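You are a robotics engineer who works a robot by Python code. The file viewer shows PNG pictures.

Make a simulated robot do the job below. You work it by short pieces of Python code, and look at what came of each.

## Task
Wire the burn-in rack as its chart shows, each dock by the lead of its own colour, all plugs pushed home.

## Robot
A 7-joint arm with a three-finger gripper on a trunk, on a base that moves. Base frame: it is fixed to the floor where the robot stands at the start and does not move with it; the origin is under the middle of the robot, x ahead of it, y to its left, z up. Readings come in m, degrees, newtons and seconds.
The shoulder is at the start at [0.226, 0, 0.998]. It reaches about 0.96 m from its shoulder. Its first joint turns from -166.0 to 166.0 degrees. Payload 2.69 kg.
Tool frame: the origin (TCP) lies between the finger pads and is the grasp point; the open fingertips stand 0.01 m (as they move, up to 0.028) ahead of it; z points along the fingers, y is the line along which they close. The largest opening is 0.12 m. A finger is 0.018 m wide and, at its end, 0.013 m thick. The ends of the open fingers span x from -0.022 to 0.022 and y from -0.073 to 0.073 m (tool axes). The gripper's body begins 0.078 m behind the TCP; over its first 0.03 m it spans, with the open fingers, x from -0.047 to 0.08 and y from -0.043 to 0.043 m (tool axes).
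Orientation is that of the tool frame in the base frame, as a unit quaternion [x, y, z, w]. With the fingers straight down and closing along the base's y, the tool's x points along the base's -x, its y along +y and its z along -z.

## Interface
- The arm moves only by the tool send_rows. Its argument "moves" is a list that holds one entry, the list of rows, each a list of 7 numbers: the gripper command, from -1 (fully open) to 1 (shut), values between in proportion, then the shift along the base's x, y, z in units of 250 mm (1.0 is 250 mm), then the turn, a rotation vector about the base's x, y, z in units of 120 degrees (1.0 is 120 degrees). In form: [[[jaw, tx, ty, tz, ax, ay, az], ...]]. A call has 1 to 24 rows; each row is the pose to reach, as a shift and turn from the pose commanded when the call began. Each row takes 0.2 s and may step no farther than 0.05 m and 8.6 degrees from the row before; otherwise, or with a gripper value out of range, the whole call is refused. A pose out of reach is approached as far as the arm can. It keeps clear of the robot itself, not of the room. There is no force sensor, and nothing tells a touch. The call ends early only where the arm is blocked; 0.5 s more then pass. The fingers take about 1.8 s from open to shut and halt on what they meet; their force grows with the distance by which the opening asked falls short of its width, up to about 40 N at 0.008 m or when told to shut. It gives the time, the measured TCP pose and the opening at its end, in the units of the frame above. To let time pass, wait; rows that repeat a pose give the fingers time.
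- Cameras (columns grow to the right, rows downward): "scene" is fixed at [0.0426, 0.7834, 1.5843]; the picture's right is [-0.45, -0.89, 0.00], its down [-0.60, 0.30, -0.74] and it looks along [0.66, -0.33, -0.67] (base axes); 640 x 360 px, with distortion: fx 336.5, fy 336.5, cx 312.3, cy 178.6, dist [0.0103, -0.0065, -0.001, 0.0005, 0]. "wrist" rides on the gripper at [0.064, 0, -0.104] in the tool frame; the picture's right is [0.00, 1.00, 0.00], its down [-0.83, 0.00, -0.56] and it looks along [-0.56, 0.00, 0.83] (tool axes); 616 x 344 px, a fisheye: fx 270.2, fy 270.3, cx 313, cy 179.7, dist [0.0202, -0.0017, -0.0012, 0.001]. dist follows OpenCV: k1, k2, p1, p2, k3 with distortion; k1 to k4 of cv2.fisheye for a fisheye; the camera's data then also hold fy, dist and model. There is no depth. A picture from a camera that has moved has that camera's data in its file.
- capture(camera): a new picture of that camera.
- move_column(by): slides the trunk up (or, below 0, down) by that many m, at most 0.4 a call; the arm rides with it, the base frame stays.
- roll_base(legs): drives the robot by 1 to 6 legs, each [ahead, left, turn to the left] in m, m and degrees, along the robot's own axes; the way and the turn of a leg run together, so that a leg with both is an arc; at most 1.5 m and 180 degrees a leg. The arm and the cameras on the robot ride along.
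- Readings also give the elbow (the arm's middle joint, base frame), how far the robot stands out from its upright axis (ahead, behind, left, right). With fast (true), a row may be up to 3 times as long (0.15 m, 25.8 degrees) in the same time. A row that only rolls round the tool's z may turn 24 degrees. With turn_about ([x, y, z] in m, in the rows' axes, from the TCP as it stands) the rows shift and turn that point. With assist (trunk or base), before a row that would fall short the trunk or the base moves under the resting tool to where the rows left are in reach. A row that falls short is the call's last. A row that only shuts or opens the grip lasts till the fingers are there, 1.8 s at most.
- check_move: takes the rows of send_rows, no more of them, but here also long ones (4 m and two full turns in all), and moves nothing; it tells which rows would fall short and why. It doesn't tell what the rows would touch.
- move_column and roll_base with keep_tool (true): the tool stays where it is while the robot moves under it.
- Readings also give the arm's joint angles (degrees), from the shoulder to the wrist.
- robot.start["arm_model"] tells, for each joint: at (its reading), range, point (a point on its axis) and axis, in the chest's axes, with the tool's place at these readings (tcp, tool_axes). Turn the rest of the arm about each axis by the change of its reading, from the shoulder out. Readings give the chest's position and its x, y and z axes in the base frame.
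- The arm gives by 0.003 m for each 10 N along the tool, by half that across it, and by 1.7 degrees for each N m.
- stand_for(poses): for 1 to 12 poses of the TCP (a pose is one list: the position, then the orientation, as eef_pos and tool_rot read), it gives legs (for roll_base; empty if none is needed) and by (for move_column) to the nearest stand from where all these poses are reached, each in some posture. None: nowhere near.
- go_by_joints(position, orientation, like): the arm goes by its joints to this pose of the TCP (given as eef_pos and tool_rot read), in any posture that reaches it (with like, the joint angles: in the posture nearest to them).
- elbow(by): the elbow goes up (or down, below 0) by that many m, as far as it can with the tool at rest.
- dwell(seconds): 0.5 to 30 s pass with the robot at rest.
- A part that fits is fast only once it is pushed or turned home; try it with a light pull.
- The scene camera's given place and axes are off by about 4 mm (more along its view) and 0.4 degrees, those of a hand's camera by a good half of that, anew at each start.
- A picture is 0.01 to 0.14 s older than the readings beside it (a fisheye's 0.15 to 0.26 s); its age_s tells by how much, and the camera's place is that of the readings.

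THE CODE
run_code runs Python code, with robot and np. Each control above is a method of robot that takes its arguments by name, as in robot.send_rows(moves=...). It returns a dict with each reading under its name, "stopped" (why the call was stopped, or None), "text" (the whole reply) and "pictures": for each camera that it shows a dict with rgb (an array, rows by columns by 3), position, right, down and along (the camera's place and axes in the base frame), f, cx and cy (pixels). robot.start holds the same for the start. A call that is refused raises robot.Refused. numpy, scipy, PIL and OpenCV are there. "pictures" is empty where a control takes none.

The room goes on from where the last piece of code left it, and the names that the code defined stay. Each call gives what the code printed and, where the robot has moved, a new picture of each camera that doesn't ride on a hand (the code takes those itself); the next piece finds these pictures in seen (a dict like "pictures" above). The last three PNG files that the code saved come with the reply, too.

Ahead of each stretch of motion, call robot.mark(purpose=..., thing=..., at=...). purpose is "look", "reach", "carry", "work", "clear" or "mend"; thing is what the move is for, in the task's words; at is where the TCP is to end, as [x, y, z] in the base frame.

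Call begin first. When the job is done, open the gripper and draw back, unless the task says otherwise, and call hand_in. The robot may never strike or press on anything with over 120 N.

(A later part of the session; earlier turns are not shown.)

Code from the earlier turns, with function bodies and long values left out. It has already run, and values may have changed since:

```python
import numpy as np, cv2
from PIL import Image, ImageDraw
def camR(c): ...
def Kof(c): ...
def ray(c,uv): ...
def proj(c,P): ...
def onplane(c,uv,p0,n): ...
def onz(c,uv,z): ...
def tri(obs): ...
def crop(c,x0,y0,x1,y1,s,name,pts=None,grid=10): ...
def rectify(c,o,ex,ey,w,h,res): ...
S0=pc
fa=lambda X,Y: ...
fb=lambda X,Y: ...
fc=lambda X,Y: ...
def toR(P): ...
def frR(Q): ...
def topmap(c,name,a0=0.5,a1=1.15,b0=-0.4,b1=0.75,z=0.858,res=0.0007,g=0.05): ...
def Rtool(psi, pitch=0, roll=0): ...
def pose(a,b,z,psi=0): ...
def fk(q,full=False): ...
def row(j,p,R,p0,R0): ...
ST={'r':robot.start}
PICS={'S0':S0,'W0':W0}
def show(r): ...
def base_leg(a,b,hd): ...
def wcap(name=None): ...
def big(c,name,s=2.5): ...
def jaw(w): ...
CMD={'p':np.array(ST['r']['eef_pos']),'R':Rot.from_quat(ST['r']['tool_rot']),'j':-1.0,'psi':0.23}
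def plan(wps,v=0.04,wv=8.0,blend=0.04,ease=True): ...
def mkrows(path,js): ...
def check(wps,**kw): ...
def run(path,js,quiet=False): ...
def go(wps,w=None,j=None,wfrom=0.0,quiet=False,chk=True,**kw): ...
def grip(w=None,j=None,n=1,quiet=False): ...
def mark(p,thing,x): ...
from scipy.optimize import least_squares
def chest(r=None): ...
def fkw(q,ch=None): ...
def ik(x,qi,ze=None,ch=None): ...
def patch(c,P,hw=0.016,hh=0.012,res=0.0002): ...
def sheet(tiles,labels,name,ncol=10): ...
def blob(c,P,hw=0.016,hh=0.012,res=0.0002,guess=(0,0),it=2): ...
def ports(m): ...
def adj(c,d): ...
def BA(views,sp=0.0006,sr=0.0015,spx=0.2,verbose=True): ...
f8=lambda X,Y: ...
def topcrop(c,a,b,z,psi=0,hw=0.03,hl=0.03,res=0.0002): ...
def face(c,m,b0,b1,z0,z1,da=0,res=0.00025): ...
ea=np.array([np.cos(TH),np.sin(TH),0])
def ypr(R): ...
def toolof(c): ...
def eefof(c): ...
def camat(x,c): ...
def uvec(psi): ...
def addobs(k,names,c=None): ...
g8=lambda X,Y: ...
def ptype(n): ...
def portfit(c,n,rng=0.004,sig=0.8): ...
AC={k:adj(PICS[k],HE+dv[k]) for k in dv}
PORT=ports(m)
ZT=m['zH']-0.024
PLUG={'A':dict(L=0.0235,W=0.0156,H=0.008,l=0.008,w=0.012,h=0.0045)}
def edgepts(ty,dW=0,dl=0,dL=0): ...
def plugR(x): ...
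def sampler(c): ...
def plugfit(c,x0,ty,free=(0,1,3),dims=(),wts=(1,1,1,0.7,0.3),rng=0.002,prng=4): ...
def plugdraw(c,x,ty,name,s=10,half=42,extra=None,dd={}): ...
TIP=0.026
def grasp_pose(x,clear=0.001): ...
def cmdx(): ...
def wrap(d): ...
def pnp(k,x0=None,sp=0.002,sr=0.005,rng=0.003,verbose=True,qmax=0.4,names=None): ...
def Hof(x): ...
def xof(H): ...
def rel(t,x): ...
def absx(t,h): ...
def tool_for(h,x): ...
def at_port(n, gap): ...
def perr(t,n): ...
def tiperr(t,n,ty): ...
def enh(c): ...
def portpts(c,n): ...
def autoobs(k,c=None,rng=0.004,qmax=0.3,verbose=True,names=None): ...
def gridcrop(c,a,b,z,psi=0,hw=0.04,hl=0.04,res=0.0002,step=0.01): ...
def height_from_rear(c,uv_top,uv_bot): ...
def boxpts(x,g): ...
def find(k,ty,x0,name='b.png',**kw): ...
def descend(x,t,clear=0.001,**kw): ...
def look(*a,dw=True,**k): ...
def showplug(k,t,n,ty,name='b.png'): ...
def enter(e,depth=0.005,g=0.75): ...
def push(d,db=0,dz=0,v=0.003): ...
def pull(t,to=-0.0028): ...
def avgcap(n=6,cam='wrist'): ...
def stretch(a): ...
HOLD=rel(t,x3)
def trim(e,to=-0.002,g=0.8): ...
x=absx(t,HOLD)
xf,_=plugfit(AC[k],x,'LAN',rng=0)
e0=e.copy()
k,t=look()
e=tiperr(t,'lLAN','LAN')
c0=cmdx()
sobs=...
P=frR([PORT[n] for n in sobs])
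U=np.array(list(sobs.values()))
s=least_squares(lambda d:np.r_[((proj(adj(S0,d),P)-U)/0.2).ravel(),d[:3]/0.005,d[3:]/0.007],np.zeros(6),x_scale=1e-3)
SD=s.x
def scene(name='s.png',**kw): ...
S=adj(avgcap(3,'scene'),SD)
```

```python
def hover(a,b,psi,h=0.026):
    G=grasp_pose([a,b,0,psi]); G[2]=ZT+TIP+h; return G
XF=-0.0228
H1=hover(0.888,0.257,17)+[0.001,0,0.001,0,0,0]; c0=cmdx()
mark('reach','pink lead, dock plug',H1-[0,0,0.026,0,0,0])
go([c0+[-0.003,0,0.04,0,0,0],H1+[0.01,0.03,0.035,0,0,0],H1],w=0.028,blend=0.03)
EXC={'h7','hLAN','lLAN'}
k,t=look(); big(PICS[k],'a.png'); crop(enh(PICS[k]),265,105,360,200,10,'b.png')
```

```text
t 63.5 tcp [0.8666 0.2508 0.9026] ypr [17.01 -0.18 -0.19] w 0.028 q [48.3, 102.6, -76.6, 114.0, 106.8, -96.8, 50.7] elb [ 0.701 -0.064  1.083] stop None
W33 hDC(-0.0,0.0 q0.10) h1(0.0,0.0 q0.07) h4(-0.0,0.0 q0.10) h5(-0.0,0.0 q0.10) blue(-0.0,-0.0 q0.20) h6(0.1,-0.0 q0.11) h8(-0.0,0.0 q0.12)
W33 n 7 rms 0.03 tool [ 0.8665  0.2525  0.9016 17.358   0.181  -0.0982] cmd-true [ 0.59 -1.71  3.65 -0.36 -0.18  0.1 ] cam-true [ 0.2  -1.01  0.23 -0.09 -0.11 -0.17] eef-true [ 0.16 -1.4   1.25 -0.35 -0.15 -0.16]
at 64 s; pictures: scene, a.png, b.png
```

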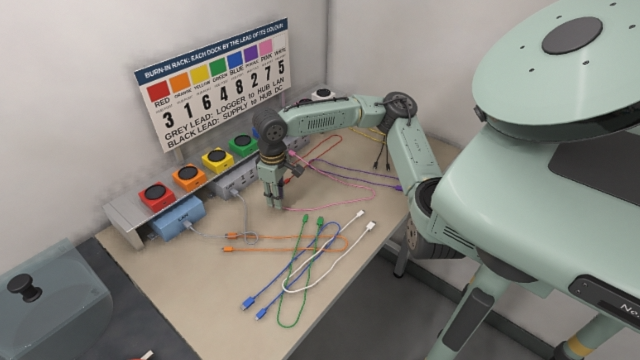

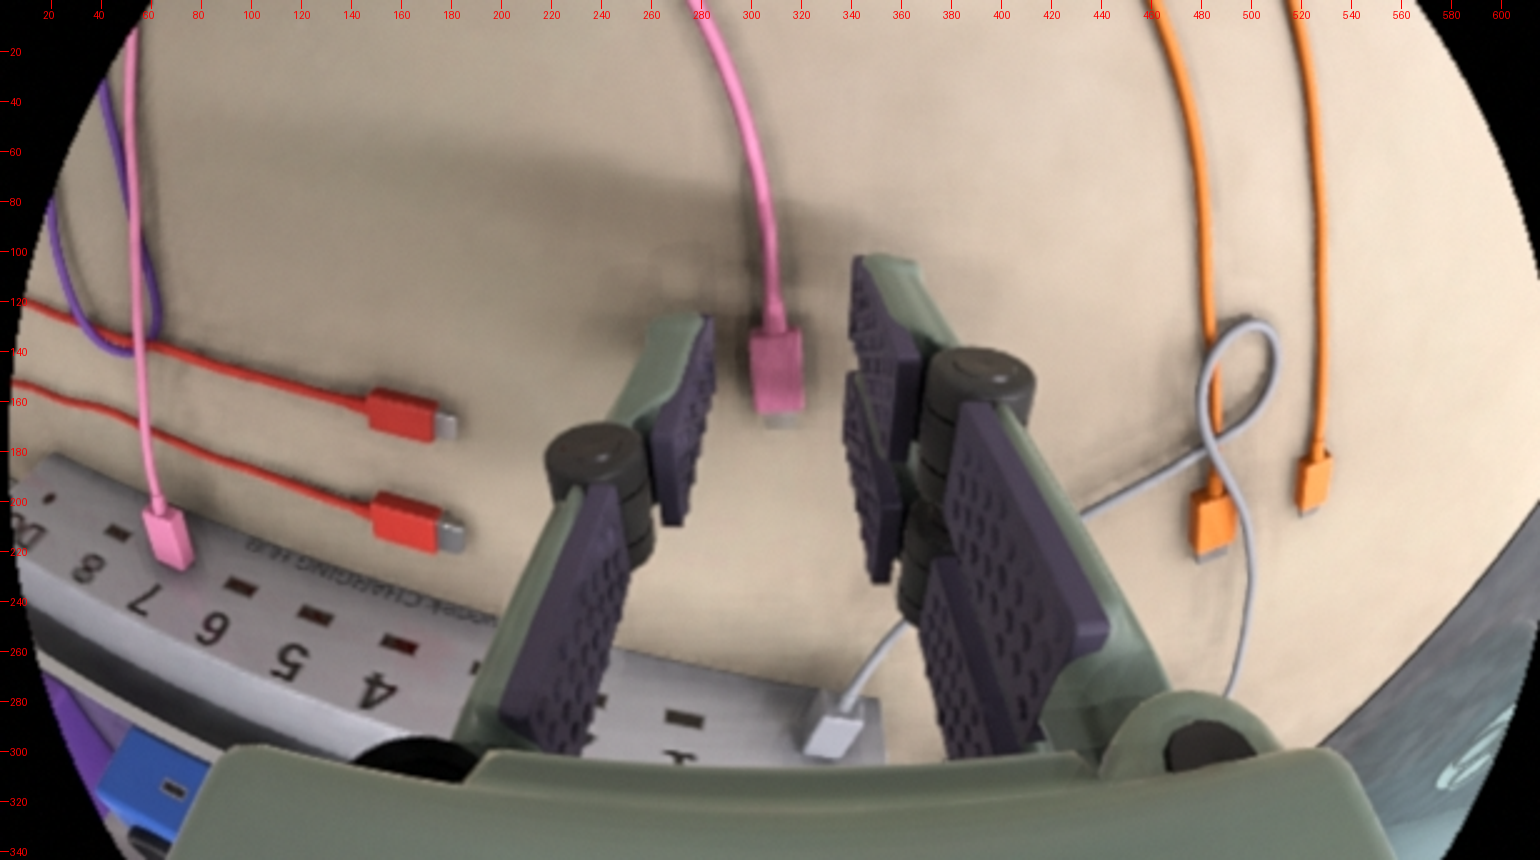

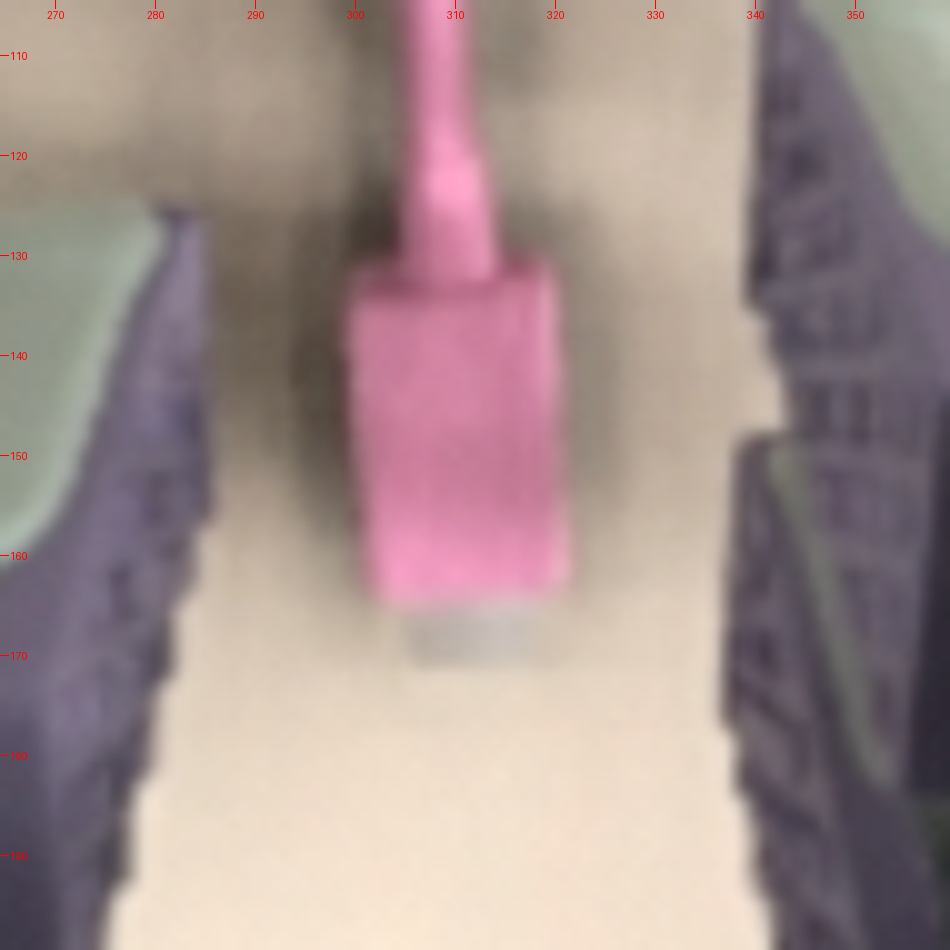

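```python
c=AC[k]; print('H',height_from_rear(c,(309.5,133.4),(309.5,130.4)))
PLUG['C']=dict(L=0.0215,W=0.0122,H=0.0065,l=0.006,w=0.0083,h=0.0026)
F=toR(onz(c,(311.5,164.7),ZT+0.0065)[0])
x,dd=plugfit(c,[F[0],F[1],ZT+0.00325,20,0,0],'C',dims=('dW','dl','dL'),rng=0.001); print(x,dd)
plugdraw(enh(c),x,'C','a.png',dd=dd)
def drawbox(c,x,g,s=16,half=24):
    uv=proj(c,boxpts(x,g)); u,v=uv.mean(0).astype(int)
    im=crop(c,u-half,v-half,u+half,v+half,s,'tmp.bmp',grid=0); d=ImageDraw.Draw(im); q=(uv-[u-half,v-half]+.5)*s
    for o in(0,8):
        for i,j in [(0,1),(2,3),(4,5),(6,7),(0,2),(1,3),(4,6),(5,7),(0,4),(1,5),(2,6),(3,7)]: d.line([tuple(q[o+i]),tuple(q[o+j])],fill=(0,255,255) if o==0 else (255,255,0))
    return np.array(im)
# red plugs seen from the side in W16 / W5a
c16=AC['W5a']
FA=toR(onz(c16,(490/2.5-.5,430/2.5-.5),ZT+0.008)[0]); FC=toR(onz(c16,(574/2.5-.5,296/2.5-.5),ZT+0.0065)[0]); print(FA,FC)
xA=np.r_[FA[:2],ZT+0.004,89,0,0]; xC=np.r_[FC[:2],ZT+0.00325,89,0,0]
sheet([drawbox(AC[kk],xx,PLUG[ty],10,26) for xx,ty in((xA,'A'),(xC,'C')) for kk in('W5a','W16','W33')],['']*6,'b.png',3)
```

```text
H 0.004527157550990979
[ 0.88824376  0.25830386  0.8555442  20.53734199  0.          0.        ] {'dW': np.float64(0.00019747001700638924), 'dl': np.float64(0.0004796380367386291), 'dL': np.float64(0.00030687849906934587)}
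[0.96007026 0.16635277 0.8602942 ] [0.92034939 0.16500834 0.8587942 ]
at 64 s; pictures: a.png, b.png
```

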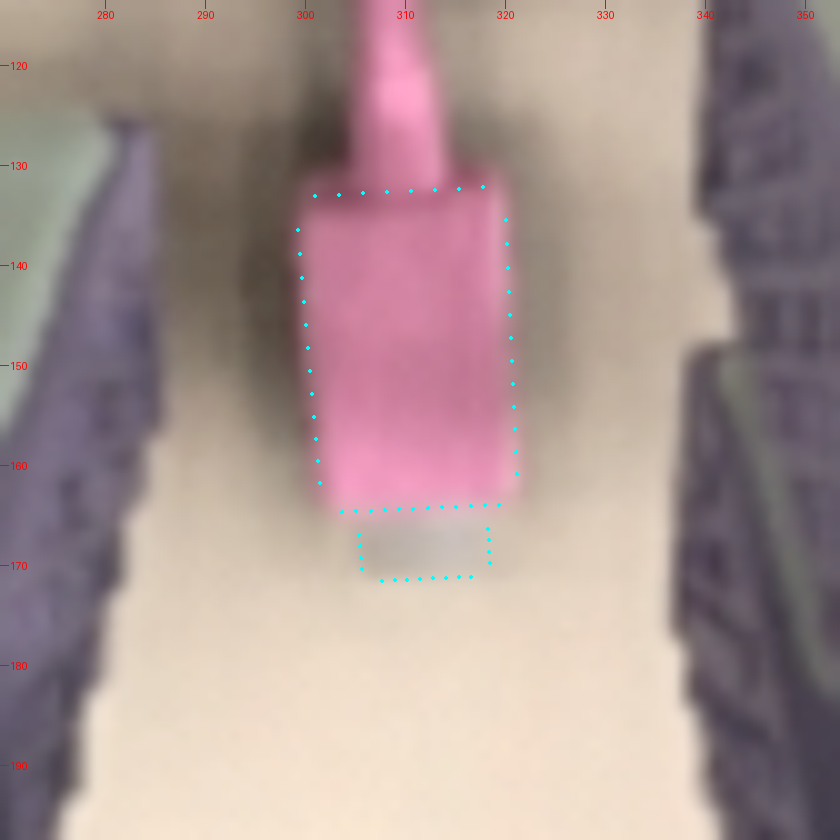

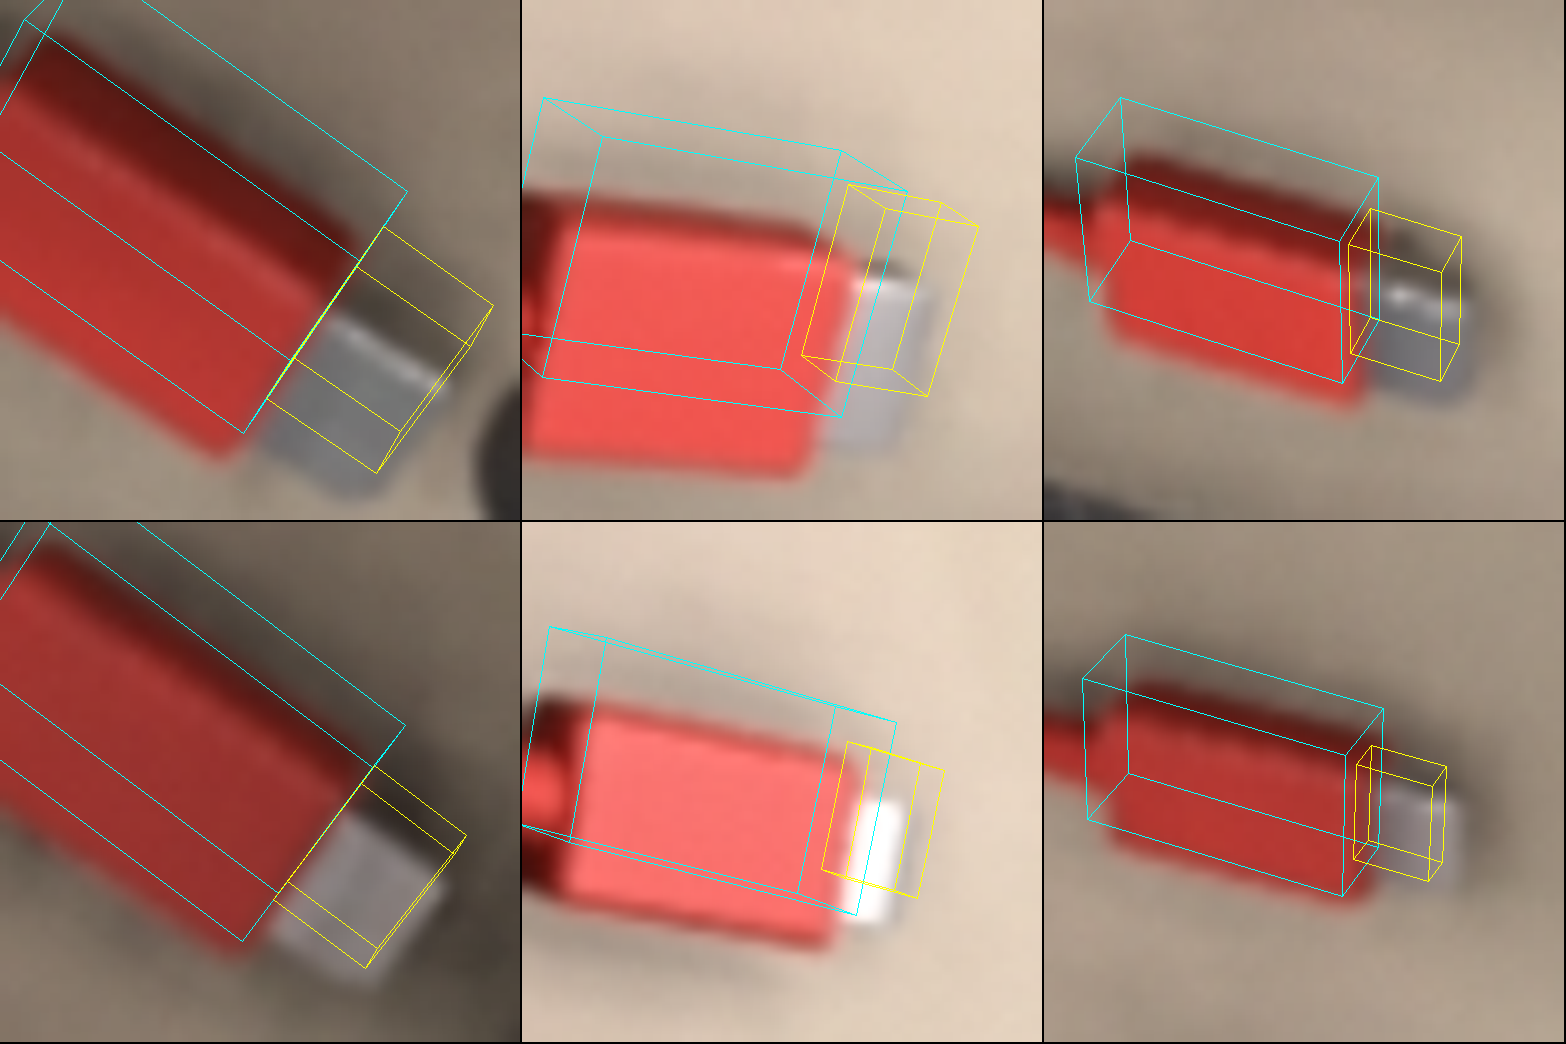

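```python
PLUG['C']=dict(L=0.0217,W=0.0123,H=0.0065,l=0.0064,w=0.0083,h=0.0026)
def descend(x,t,clear=0.0007,**kw):
    G=grasp_pose(x,clear); d=wrap(G-t); d[4:]=0
    c0=cmdx(); d[2]=G[2]+0.0014-c0[2]; mid=c0+d; mid[2]=c0[2]+d[2]*0.45
    return go([mid,c0+d],v=0.012,blend=0.006,**kw)
descend(x,t)
k,t=look(); x2=find(k,'C',[x[0],x[1],x[3]],rng=0.001,prng=0)
```

```text
t 65.3 tcp [0.8674 0.2491 0.8788] ypr [20.05  0.    0.  ] w 0.028 q [48.6, 100.8, -79.0, 115.3, 104.5, -95.1, 47.9] elb [ 0.7   -0.071  1.074] stop None
W34 h4(-0.0,0.0 q0.08) h5(0.0,-0.0 q0.10) h6(0.1,0.0 q0.10) h8(-0.0,0.0 q0.14)
W34 n 4 rms 0.02 tool [ 0.8658  0.2509  0.8786 20.382   0.1427  0.171 ] cmd-true [ 1.49 -1.87  1.79 -0.2  -0.14 -0.17] cam-true [ 0.97 -2.18  0.48 -0.1  -0.07 -0.15] eef-true [ 1.55 -1.87  0.09 -0.33 -0.14 -0.17]
plug [ 0.8881  0.2578  0.8555 19.3266  0.      0.    ] in hand mm [ 23.21  -1.41 -23.12] [-1.06 -0.14 -0.17]
at 66 s; pictures: scene, b.png
```

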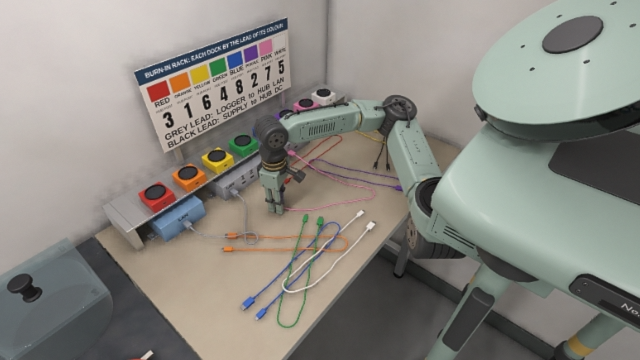

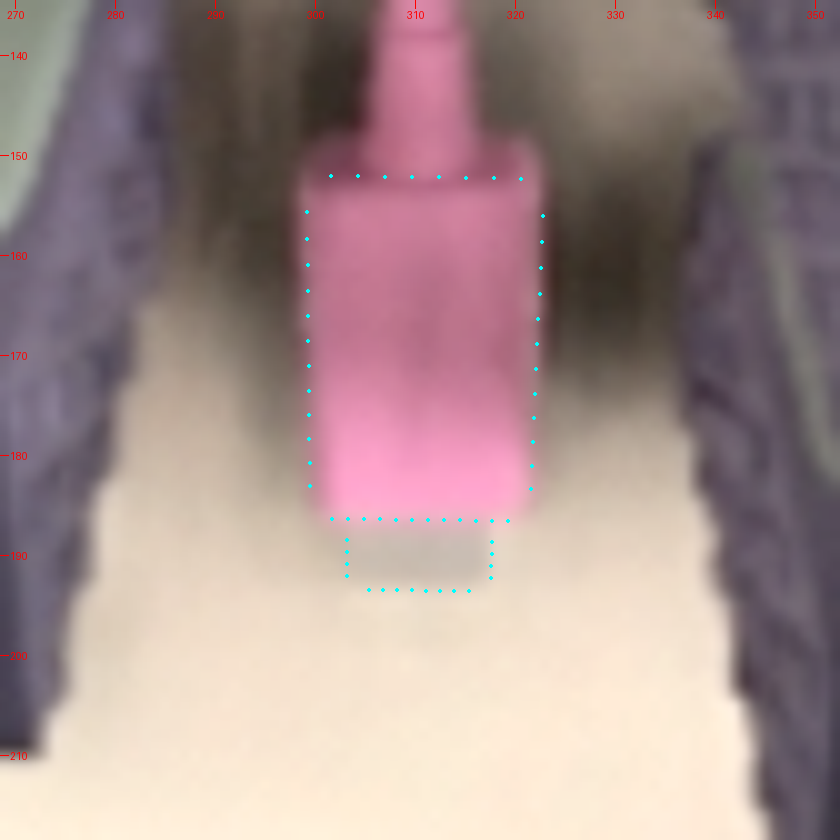

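```python
def take(ty,x2,t,name='a.png'):
    global HOLD
    grip(w=PLUG[ty]['W']-0.0095)
    k,t=look(guess=t,dw=False); e1,e2=uvec(t[3]); h=rel(t,x2); P=absx(t,np.r_[h[0],-0.0008,h[2:]])
    x3=find(k,ty,[P[0],P[1],t[3]-1],rng=0.001,prng=0,name=name)
    HOLD=rel(t,x3); HOLD[5]=0
    print('size-based dz mm %.2f'%(1e3*(plugfit(AC[k],x3,ty,free=(0,1,2,3),rng=0)[0]-x3)[2]))
    return k,t
k,t=take('C',x2,t)
assert abs(HOLD[3])<4 and abs(ST['r']['gripper_width']-0.0125)<0.0015
Tp=tool_for(HOLD,at_port('pink',0.0064+0.005)); print(Tp)
mark('carry','pink lead, dock plug to the pink dock',Tp)
OFF=np.array([-0.0005,-0.0005,0.0005,-0.4,0,0]); Tc=Tp+OFF; c0=cmdx()
go([c0+[0,-0.005,0.05,0,0,0],(0.88,0.05,0.975,0,0,0),Tc+[-0.035,0.006,0.002,0,0,0],Tc],v=0.035,blend=0.05)
EXC={'h7','hLAN','lLAN','pink'}
k,t=look(); e=tiperr(t,'pink','C'); showplug(k,t,'pink','C'); big(PICS[k],'c.png')
```

```text
t 66.7 tcp [0.8674 0.2491 0.8787] ypr [20.05  0.    0.  ] w 0.0126 q [48.6, 100.8, -78.9, 115.3, 104.5, -95.1, 47.9] elb [ 0.7   -0.071  1.074] stop None
W35 h4(-0.0,0.0 q0.09) h5(-0.0,-0.0 q0.09) h6(0.0,0.0 q0.11) h8(-0.0,0.0 q0.14)
W35 n 4 rms 0.02 tool [ 0.8659  0.251   0.8787 20.3571  0.1528  0.1516] cmd-true [ 1.36 -1.94  1.74 -0.18 -0.15 -0.15] cam-true [ 0.86 -2.26  0.44 -0.08 -0.07 -0.14] eef-true [ 1.42 -1.94  0.05 -0.3  -0.15 -0.15]
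plug [ 0.8881  0.2584  0.8555 20.4704  0.      0.    ] in hand mm [ 23.26  -0.84 -23.17] [ 0.11 -0.15 -0.15]
size-based dz mm 2.97
[ 0.99854206 -0.10825094  0.97149187 -0.11284006  0.15304857  0.00030142]
t 70.2 tcp [ 0.9971 -0.1098  0.9733] ypr [-0.75 -0.18 -0.27] w 0.0126 q [58.7, 105.9, -79.9, 61.5, 99.4, -106.0, 5.7] elb [ 0.649 -0.105  1.101] stop None
W36 hDC(-0.1,0.1 q0.20) sDC(-0.0,-0.4 q0.19) h1(-0.1,0.1 q0.09) h2(-0.7,0.4 q0.37) h3(-0.1,0.1 q0.19) h4(-0.2,-0.2 q0.23) green(0.2,-0.1 q0.35) h5(0.0,-0.1 q0.24) blue(0.0,-0.0 q0.19) h6(-0.1,0.1 q0.27) purple(-0.0,0.1 q0.23) h8(-0.1,0.0 q0.17) white(0.0,0.1 q0.09)
W36 n 13 rms 0.07 tool [ 0.996  -0.1077  0.9722 -0.3564  0.2638 -0.0409] cmd-true [ 2.01 -1.06 -0.24 -0.16 -0.11  0.04] cam-true [ 0.68 -0.73  0.87 -0.03  0.01 -0.14] eef-true [ 1.   -1.87  0.97 -0.39 -0.06 -0.12]
tip vs pink a -7.47  b 0.42  z 0.80 mm  ypr [-0.24  0.11 -0.04]
at 71 s; pictures: scene, a.png, b.png, c.png
```

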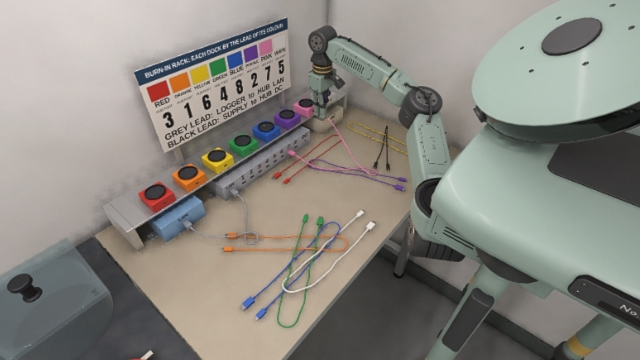

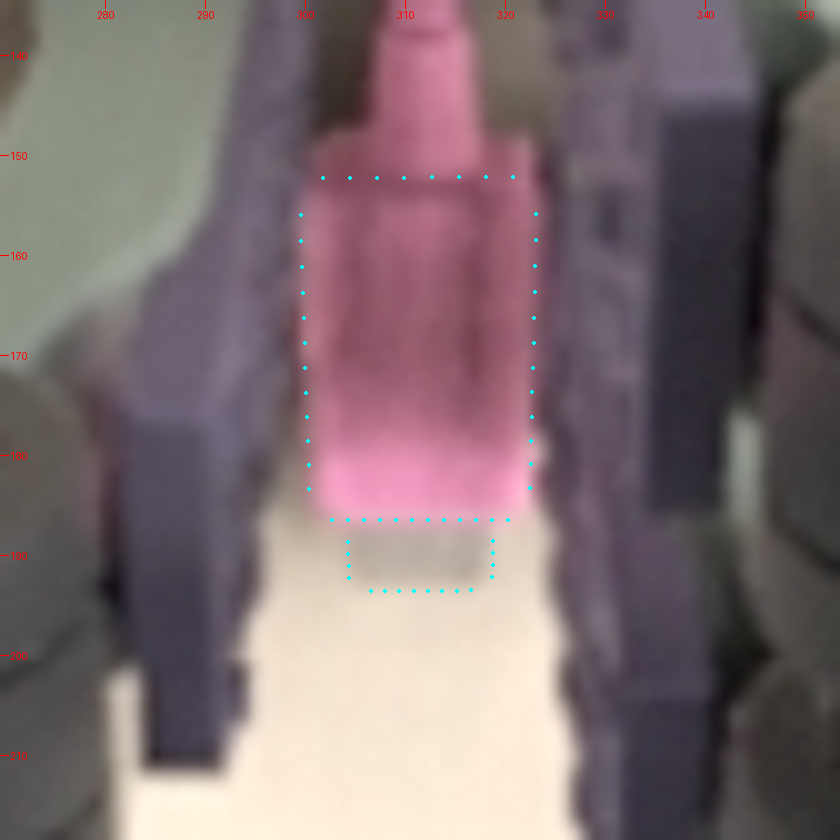

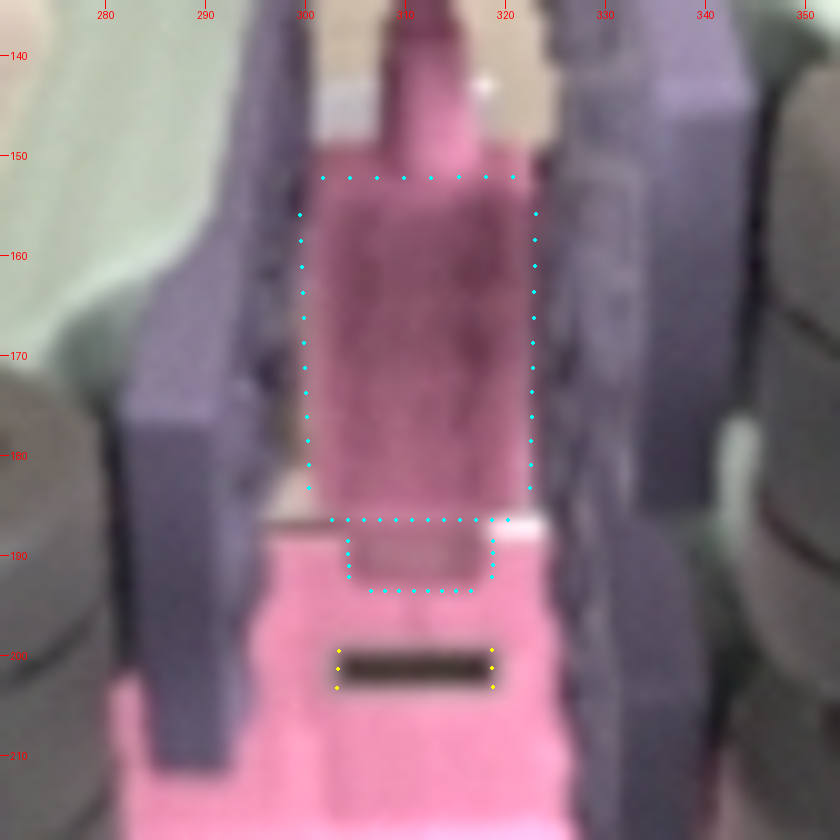

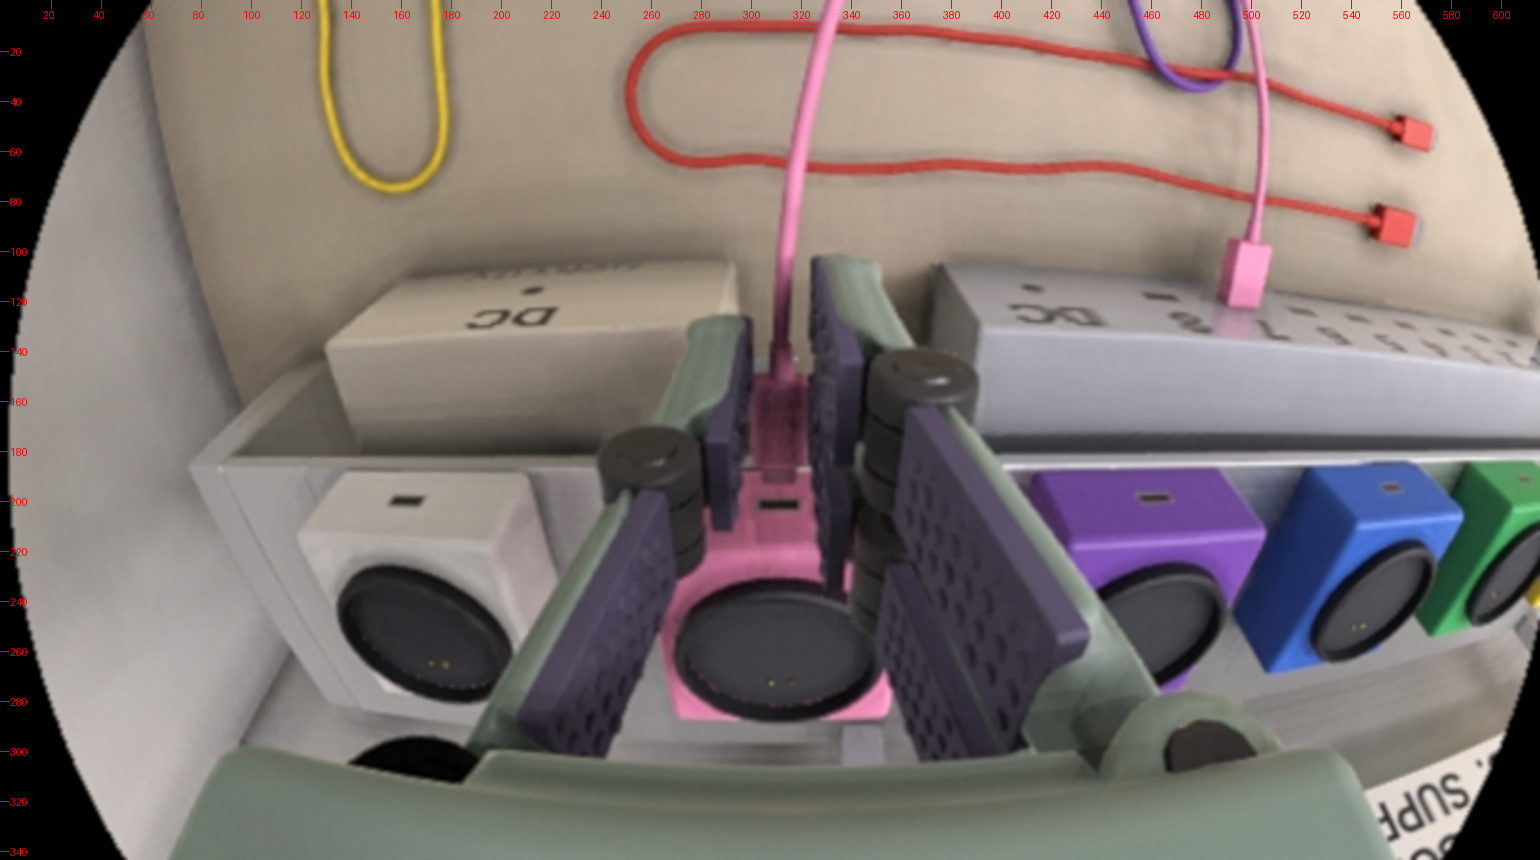

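```python
HOLD[1]-=0.00015; e=tiperr(t,'pink','C')
mark('work','pink lead, dock plug into the pink dock',Tp+[0.0114,0,0,0,0,0])
trim(e); k,t=look(); e=tiperr(t,'pink','C'); showplug(k,t,'pink','C')
```

```text
tip vs pink a -7.47  b 0.27  z 0.80 mm  ypr [-0.24  0.11 -0.04]
t 71.3 tcp [ 1.0023 -0.1088  0.9715] ypr [-0.75 -0.09 -0.13] w 0.0126 q [57.2, 105.8, -80.3, 59.3, 98.9, -106.2, 4.9] elb [ 0.657 -0.1    1.102] stop None
W37 hDC(-0.1,0.2 q0.19) sDC(-0.0,-0.2 q0.20) h1(2.0,-0.7 q0.14) h2(0.4,-0.6 q0.26) h3(0.1,-0.1 q0.30) h4(0.3,-0.1 q0.27) h5(0.5,-0.4 q0.22) blue(0.1,-0.1 q0.23) h6(0.4,-0.5 q0.20) purple(-0.1,0.0 q0.24) h8(0.1,-0.1 q0.17) white(-0.0,0.1 q0.10)
W37 n 12 rms 0.09 tool [ 1.0022 -0.1079  0.9708 -0.2927  0.1195 -0.0306] cmd-true [ 1.32 -1.09  0.58 -0.22  0.03  0.03] cam-true [ 1.08 -1.16  0.37 -0.1  -0.08 -0.11] eef-true [ 0.07 -0.88  0.73 -0.34 -0.05 -0.22]
tip vs pink a -1.36  b 0.12  z -0.74 mm  ypr [-0.18 -0.03 -0.03]
at 72 s; pictures: scene, b.png
```

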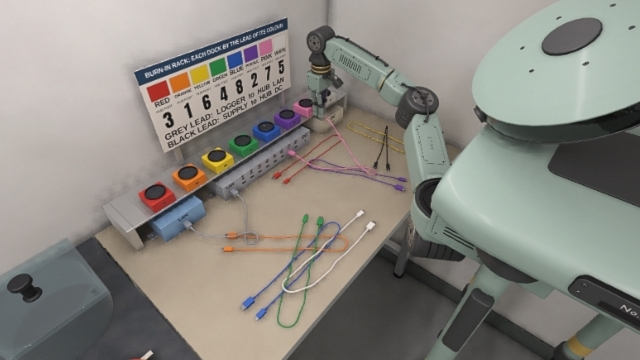

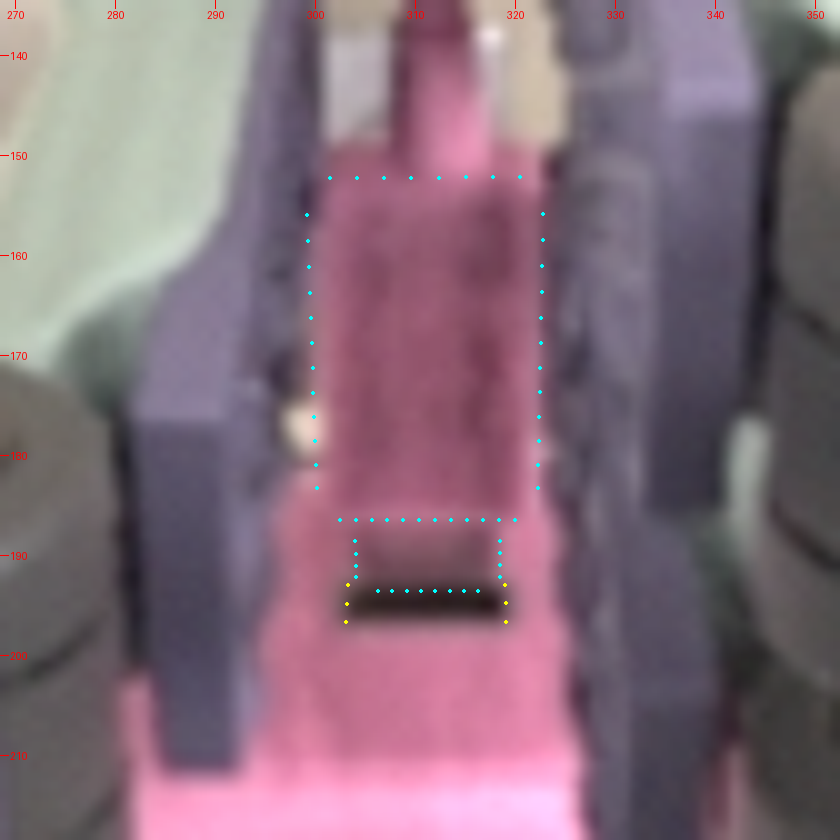

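```python
enter(e,depth=0.004); k,t=look(); e=tiperr(t,'pink','C'); showplug(k,t,'pink','C')
```

```text
t 72.9 tcp [ 1.0031 -0.1098  0.9732] ypr [-0.5   0.92  0.07] w 0.0126 q [56.0, 105.8, -80.6, 57.3, 98.7, -107.1, 3.8] elb [ 0.66  -0.093  1.096] stop None
W38 hDC(-0.1,0.2 q0.18) sDC(-0.0,-0.4 q0.21) h1(-1.1,-0.2 q0.29) h2(0.8,-0.2 q0.25) h3(-0.7,0.4 q0.16) h4(-0.3,0.2 q0.23) h5(-0.4,0.1 q0.22) blue(-0.0,0.1 q0.25) h6(0.1,0.1 q0.21) purple(-0.0,0.0 q0.18) h8(0.0,-0.3 q0.14) white(-0.0,0.1 q0.10)
W38 n 12 rms 0.12 tool [ 1.0029 -0.1087  0.9712 -0.1837 -0.7195  0.1476] cmd-true [ 5.97 -0.39  0.71 -0.33  0.87 -0.15] cam-true [ 2.17 -0.97  1.4  -0.21 -0.1  -0.18] eef-true [ 0.19 -1.44  1.81 -0.45 -0.2  -0.08]
tip vs pink a -0.99  b -0.54  z -0.75 mm  ypr [-0.07 -0.87  0.15]
at 73 s; pictures: scene, b.png
```

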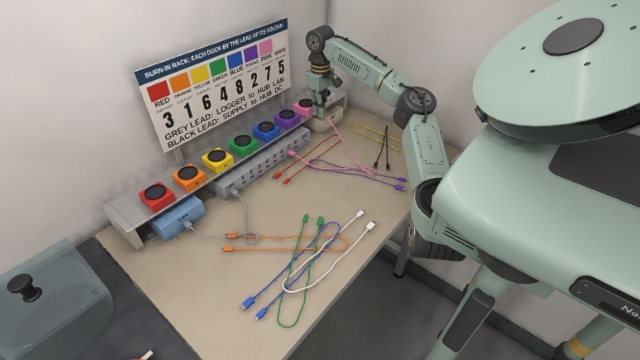

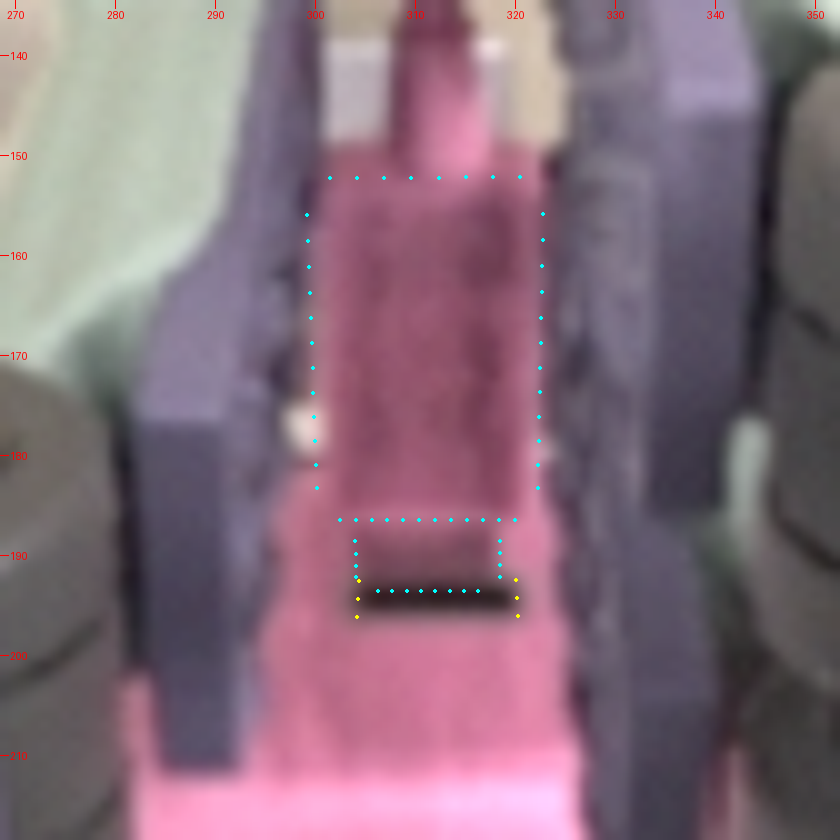

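```python
Q=toR(onplane(AC[k],(311,193.3),frR(PORT['pink']),ea)[0]); print((Q-PORT['pink'])*1e3)
c0=cmdx()
path=[c0+[-0.003,0.0003,0.0003,0,0,0]]+[c0+[-0.003,0.0004,0.0003+0.0005*i,0,0,0] for i in range(1,5)]
run(np.array(path),[CMD['j']]*len(path))
k,t=look(); e=tiperr(t,'pink','C'); showplug(k,t,'pink','C')
```

```text
[ 0.         -0.73518777 -1.05136778]
t 74.4 tcp [ 1.0029 -0.1101  0.9732] ypr [-0.86  0.63 -0.23] w 0.0126 q [56.4, 105.8, -80.4, 57.9, 98.6, -107.0, 4.3] elb [ 0.658 -0.095  1.1  ] stop None
W39 hDC(-0.1,0.1 q0.19) sDC(-0.0,-0.3 q0.20) h1(-1.0,-0.5 q0.21) h2(-0.0,0.4 q0.35) h3(-0.2,0.4 q0.28) h4(-0.2,0.1 q0.31) h5(0.2,-0.3 q0.27) blue(0.5,-0.1 q0.28) h6(0.2,0.2 q0.24) purple(-0.0,0.0 q0.18) h8(-0.1,-0.1 q0.15) white(0.0,0.1 q0.10)
W39 n 12 rms 0.18 tool [ 1.0036 -0.1081  0.9724 -0.4192 -0.329  -0.051 ] cmd-true [ 2.32 -0.53  1.85 -0.09  0.48  0.05] cam-true [ 1.46 -0.68  0.18 -0.06  0.09 -0.15] eef-true [ 0.49 -0.53  0.65 -0.33 -0.05 -0.11]
tip vs pink a -0.18  b -0.21  z 0.61 mm  ypr [-0.31 -0.48 -0.05]
at 75 s; pictures: scene, b.png
```

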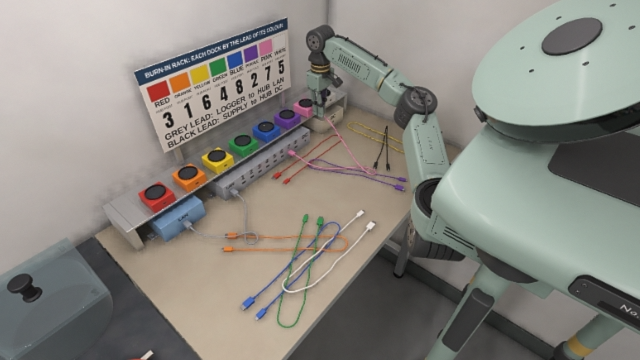

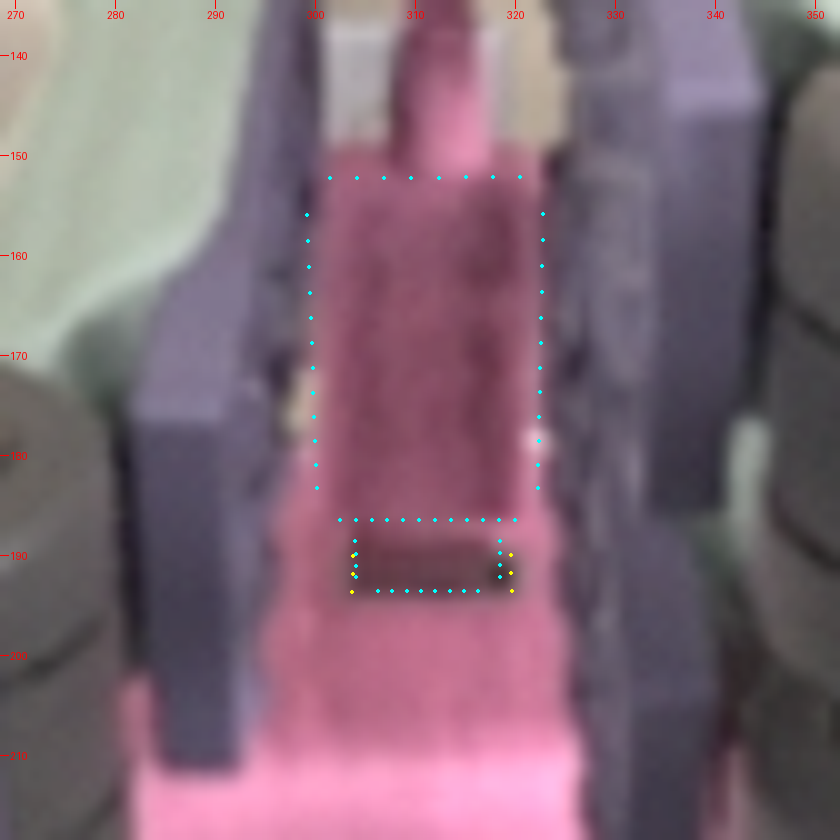

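```python
push(0.005,0.0001,-0.0003,v=0.002); k,t=look(); e=tiperr(t,'pink','C'); showplug(k,t,'pink','C')
```

```text
t 75.8 tcp [ 1.0079 -0.1092  0.9742] ypr [-0.5   0.45  0.09] w 0.0126 q [55.3, 105.8, -80.4, 56.2, 98.3, -107.0, 3.5] elb [ 0.667 -0.093  1.1  ] stop None
W40 hDC(-0.1,0.2 q0.22) sDC(0.0,-0.2 q0.22) h1(0.2,0.2 q0.32) h2(0.4,0.1 q0.33) h3(0.1,0.1 q0.32) h4(-0.4,0.3 q0.26) h5(0.2,-0.3 q0.25) blue(0.2,-0.1 q0.21) h6(0.0,-0.0 q0.25) purple(-0.1,0.1 q0.29) h8(0.2,-0.3 q0.16) white(-0.0,0.0 q0.10)
W40 n 12 rms 0.07 tool [ 1.0083 -0.1079  0.9725 -0.1843 -0.2585  0.1282] cmd-true [ 2.56 -0.63  1.4  -0.33  0.41 -0.13] cam-true [ 1.35 -0.49  0.24 -0.11  0.03 -0.15] eef-true [-0.29 -1.35  1.7  -0.31 -0.19 -0.04]
tip vs pink a 4.61  b 0.19  z 0.80 mm  ypr [-0.07 -0.41  0.13]
at 76 s; pictures: scene, b.png
```

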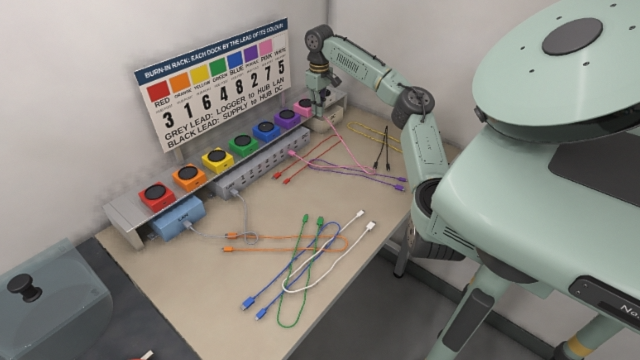

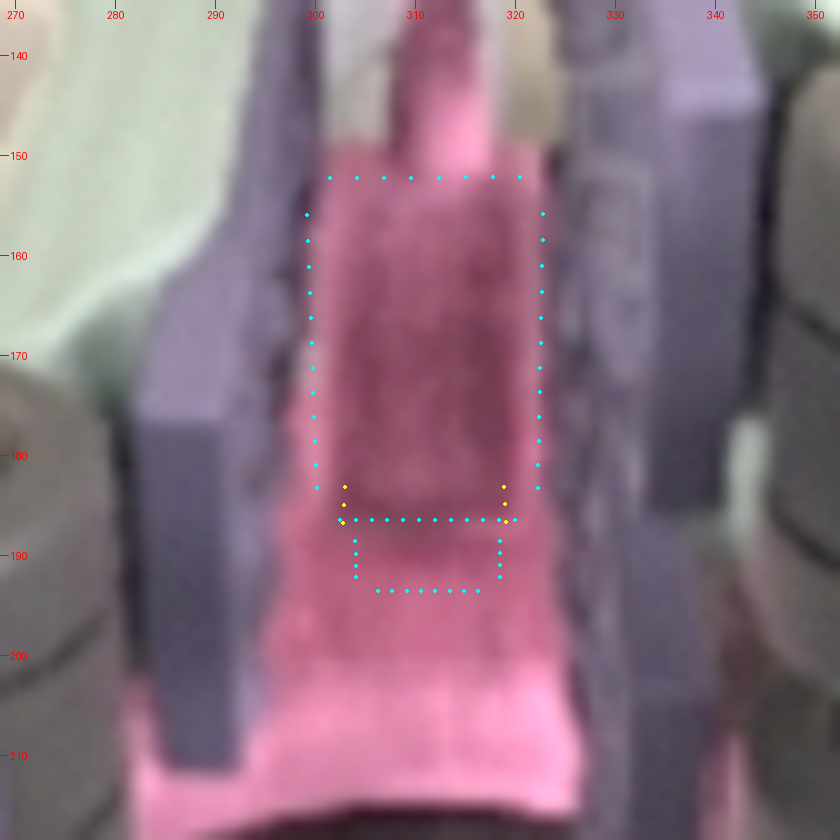

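```python
push(0.0055,v=0.003); k,t=look(); e=tiperr(t,'pink','C'); showplug(k,t,'pink','C')
e0=e.copy(); pull(t,-0.002); k,t=look(); e=tiperr(t,'pink','C')
```

```text
t 76.9 tcp [ 1.0089 -0.1099  0.9733] ypr [-0.5   1.15  0.11] w 0.0126 q [54.3, 105.8, -80.7, 54.6, 98.1, -107.7, 2.7] elb [ 0.671 -0.089  1.101] stop None
W41 hDC(-0.1,0.5 q0.19) sDC(-0.0,-0.3 q0.22) h1(-0.3,0.1 q0.22) h2(0.0,-0.3 q0.37) h3(0.3,-0.5 q0.28) h4(0.4,0.0 q0.26) h5(-0.1,0.1 q0.29) blue(0.1,-0.0 q0.23) h6(0.1,0.2 q0.23) purple(-0.1,0.1 q0.21) h8(-0.1,0.2 q0.20) white(-0.1,-0.0 q0.11)
W41 n 12 rms 0.10 tool [ 1.0091 -0.1084  0.9728 -0.0969 -1.0367  0.2856] cmd-true [ 7.24 -0.12  1.12 -0.42  1.19 -0.29] cam-true [ 0.75 -0.93  0.42 -0.22 -0.14 -0.25] eef-true [-0.17 -1.45  0.61 -0.4  -0.22 -0.15]
tip vs pink a 5.10  b -0.21  z 0.68 mm  ypr [ 0.02 -1.19  0.29]
t 78.1 tcp [ 1.0094 -0.1098  0.9725] ypr [-0.63 -0.2  -0.16] w 0.0126 q [56.1, 106.4, -81.3, 57.3, 99.3, -105.8, 3.9] elb [ 0.665 -0.091  1.101] stop None
W42 hDC(-0.2,0.4 q0.19) sDC(0.0,-0.3 q0.21) h1(-1.4,0.3 q0.14) h2(-0.7,-0.0 q0.32) h3(-0.1,-0.1 q0.26) h4(0.1,-0.3 q0.29) h5(-0.0,-0.1 q0.26) blue(-0.0,-0.0 q0.20) h6(-0.4,0.6 q0.22) purple(-0.0,0.0 q0.21) h8(-0.1,0.1 q0.14) white(0.0,0.1 q0.11)
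W42 n 12 rms 0.09 tool [ 1.0084 -0.1081  0.9722 -0.2717  0.3389  0.0359] cmd-true [-1.3  -0.46  1.73 -0.24 -0.19 -0.04] cam-true [ 1.6   0.04  1.17 -0.15 -0.03 -0.1 ] eef-true [ 0.93 -1.65  0.32 -0.36 -0.11 -0.08]
tip vs pink a 4.96  b -0.06  z 0.78 mm  ypr [-0.16  0.19  0.04]
at 79 s; pictures: scene, b.png
```

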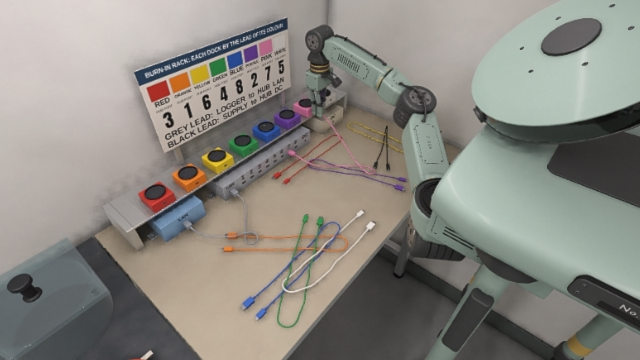

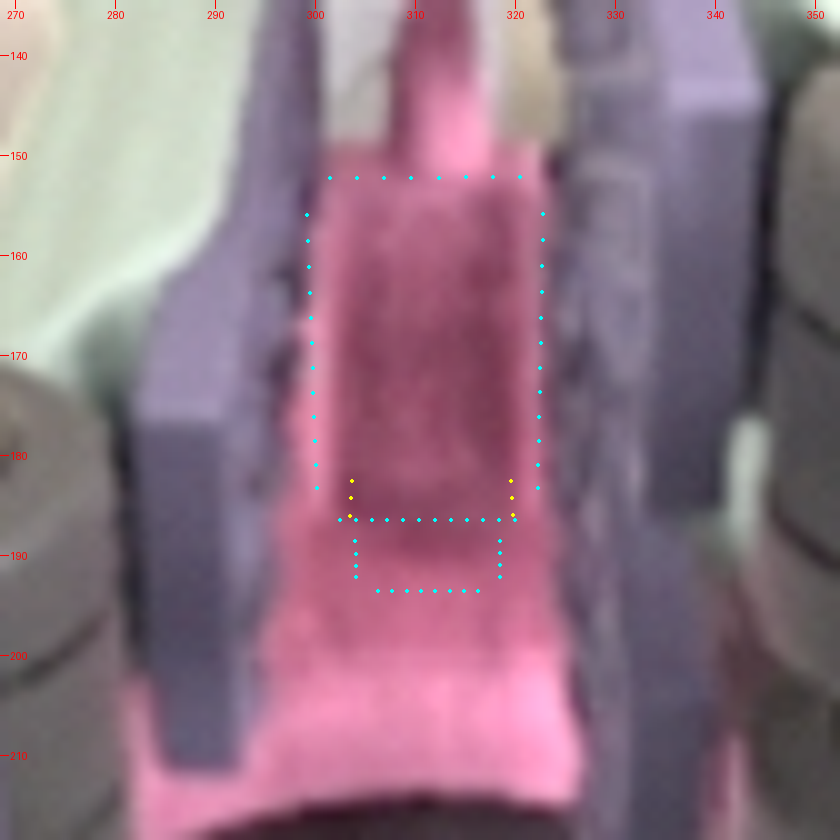

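```python
XF=-0.0228
def leave(thing,w):
    c0=cmdx(); mark('clear',thing,c0+[-0.004,0,0.03,0,0,0]); grip(w=w,quiet=True); return c0
c0=leave('pink lead, dock plug',0.027)
H1=hover(0.9235,0.1665,87)+[0.001,-0.001,0.002,0,0,0]
mark('reach','red lead, dock plug',H1-[0,0,0.028,0,0,0])
go([c0+[-0.004,0,0.03,0,0,0],(0.94,0.02,0.995,25,0,0),H1+[0,-0.01,0.04,0,0,0],H1],w=0.027,blend=0.03)
EXC={'h7','hLAN','lLAN','pink'}
k,t=look(); big(PICS[k],'a.png'); x=find(k,'C',[0.9235,0.1665,87],rng=0.003); S=scene()
```

```text
t 82.3 tcp [0.923  0.1412 0.9045] ypr [87.13  0.03 -0.16] w 0.0276 q [56.9, 102.7, -78.9, 103.7, 104.8, -97.4, -38.7] elb [ 0.662 -0.1    1.084] stop None
W43 h3(-0.0,0.1 q0.11) h4(-0.0,0.0 q0.08) green(0.0,0.1 q0.39) h5(-0.1,-0.0 q0.09) blue(0.1,-0.0 q0.17) h6(-0.0,0.0 q0.10)
W43 n 6 rms 0.07 tool [ 0.9202  0.1438  0.9046 87.5814  0.1281  0.0939] cmd-true [ 2.61 -1.09  1.66 -0.58 -0.13 -0.09] cam-true [ 1.22 -0.64  0.55 -0.23 -0.05 -0.25] eef-true [ 2.32 -1.82  1.77 -0.45 -0.16 -0.25]
plug [ 0.9231  0.1636  0.8555 91.1138  0.      0.    ] in hand mm [ 19.78  -2.12 -49.13] [ 3.53 -0.13 -0.09]
at 83 s; pictures: scene, a.png, b.png, s.png
```

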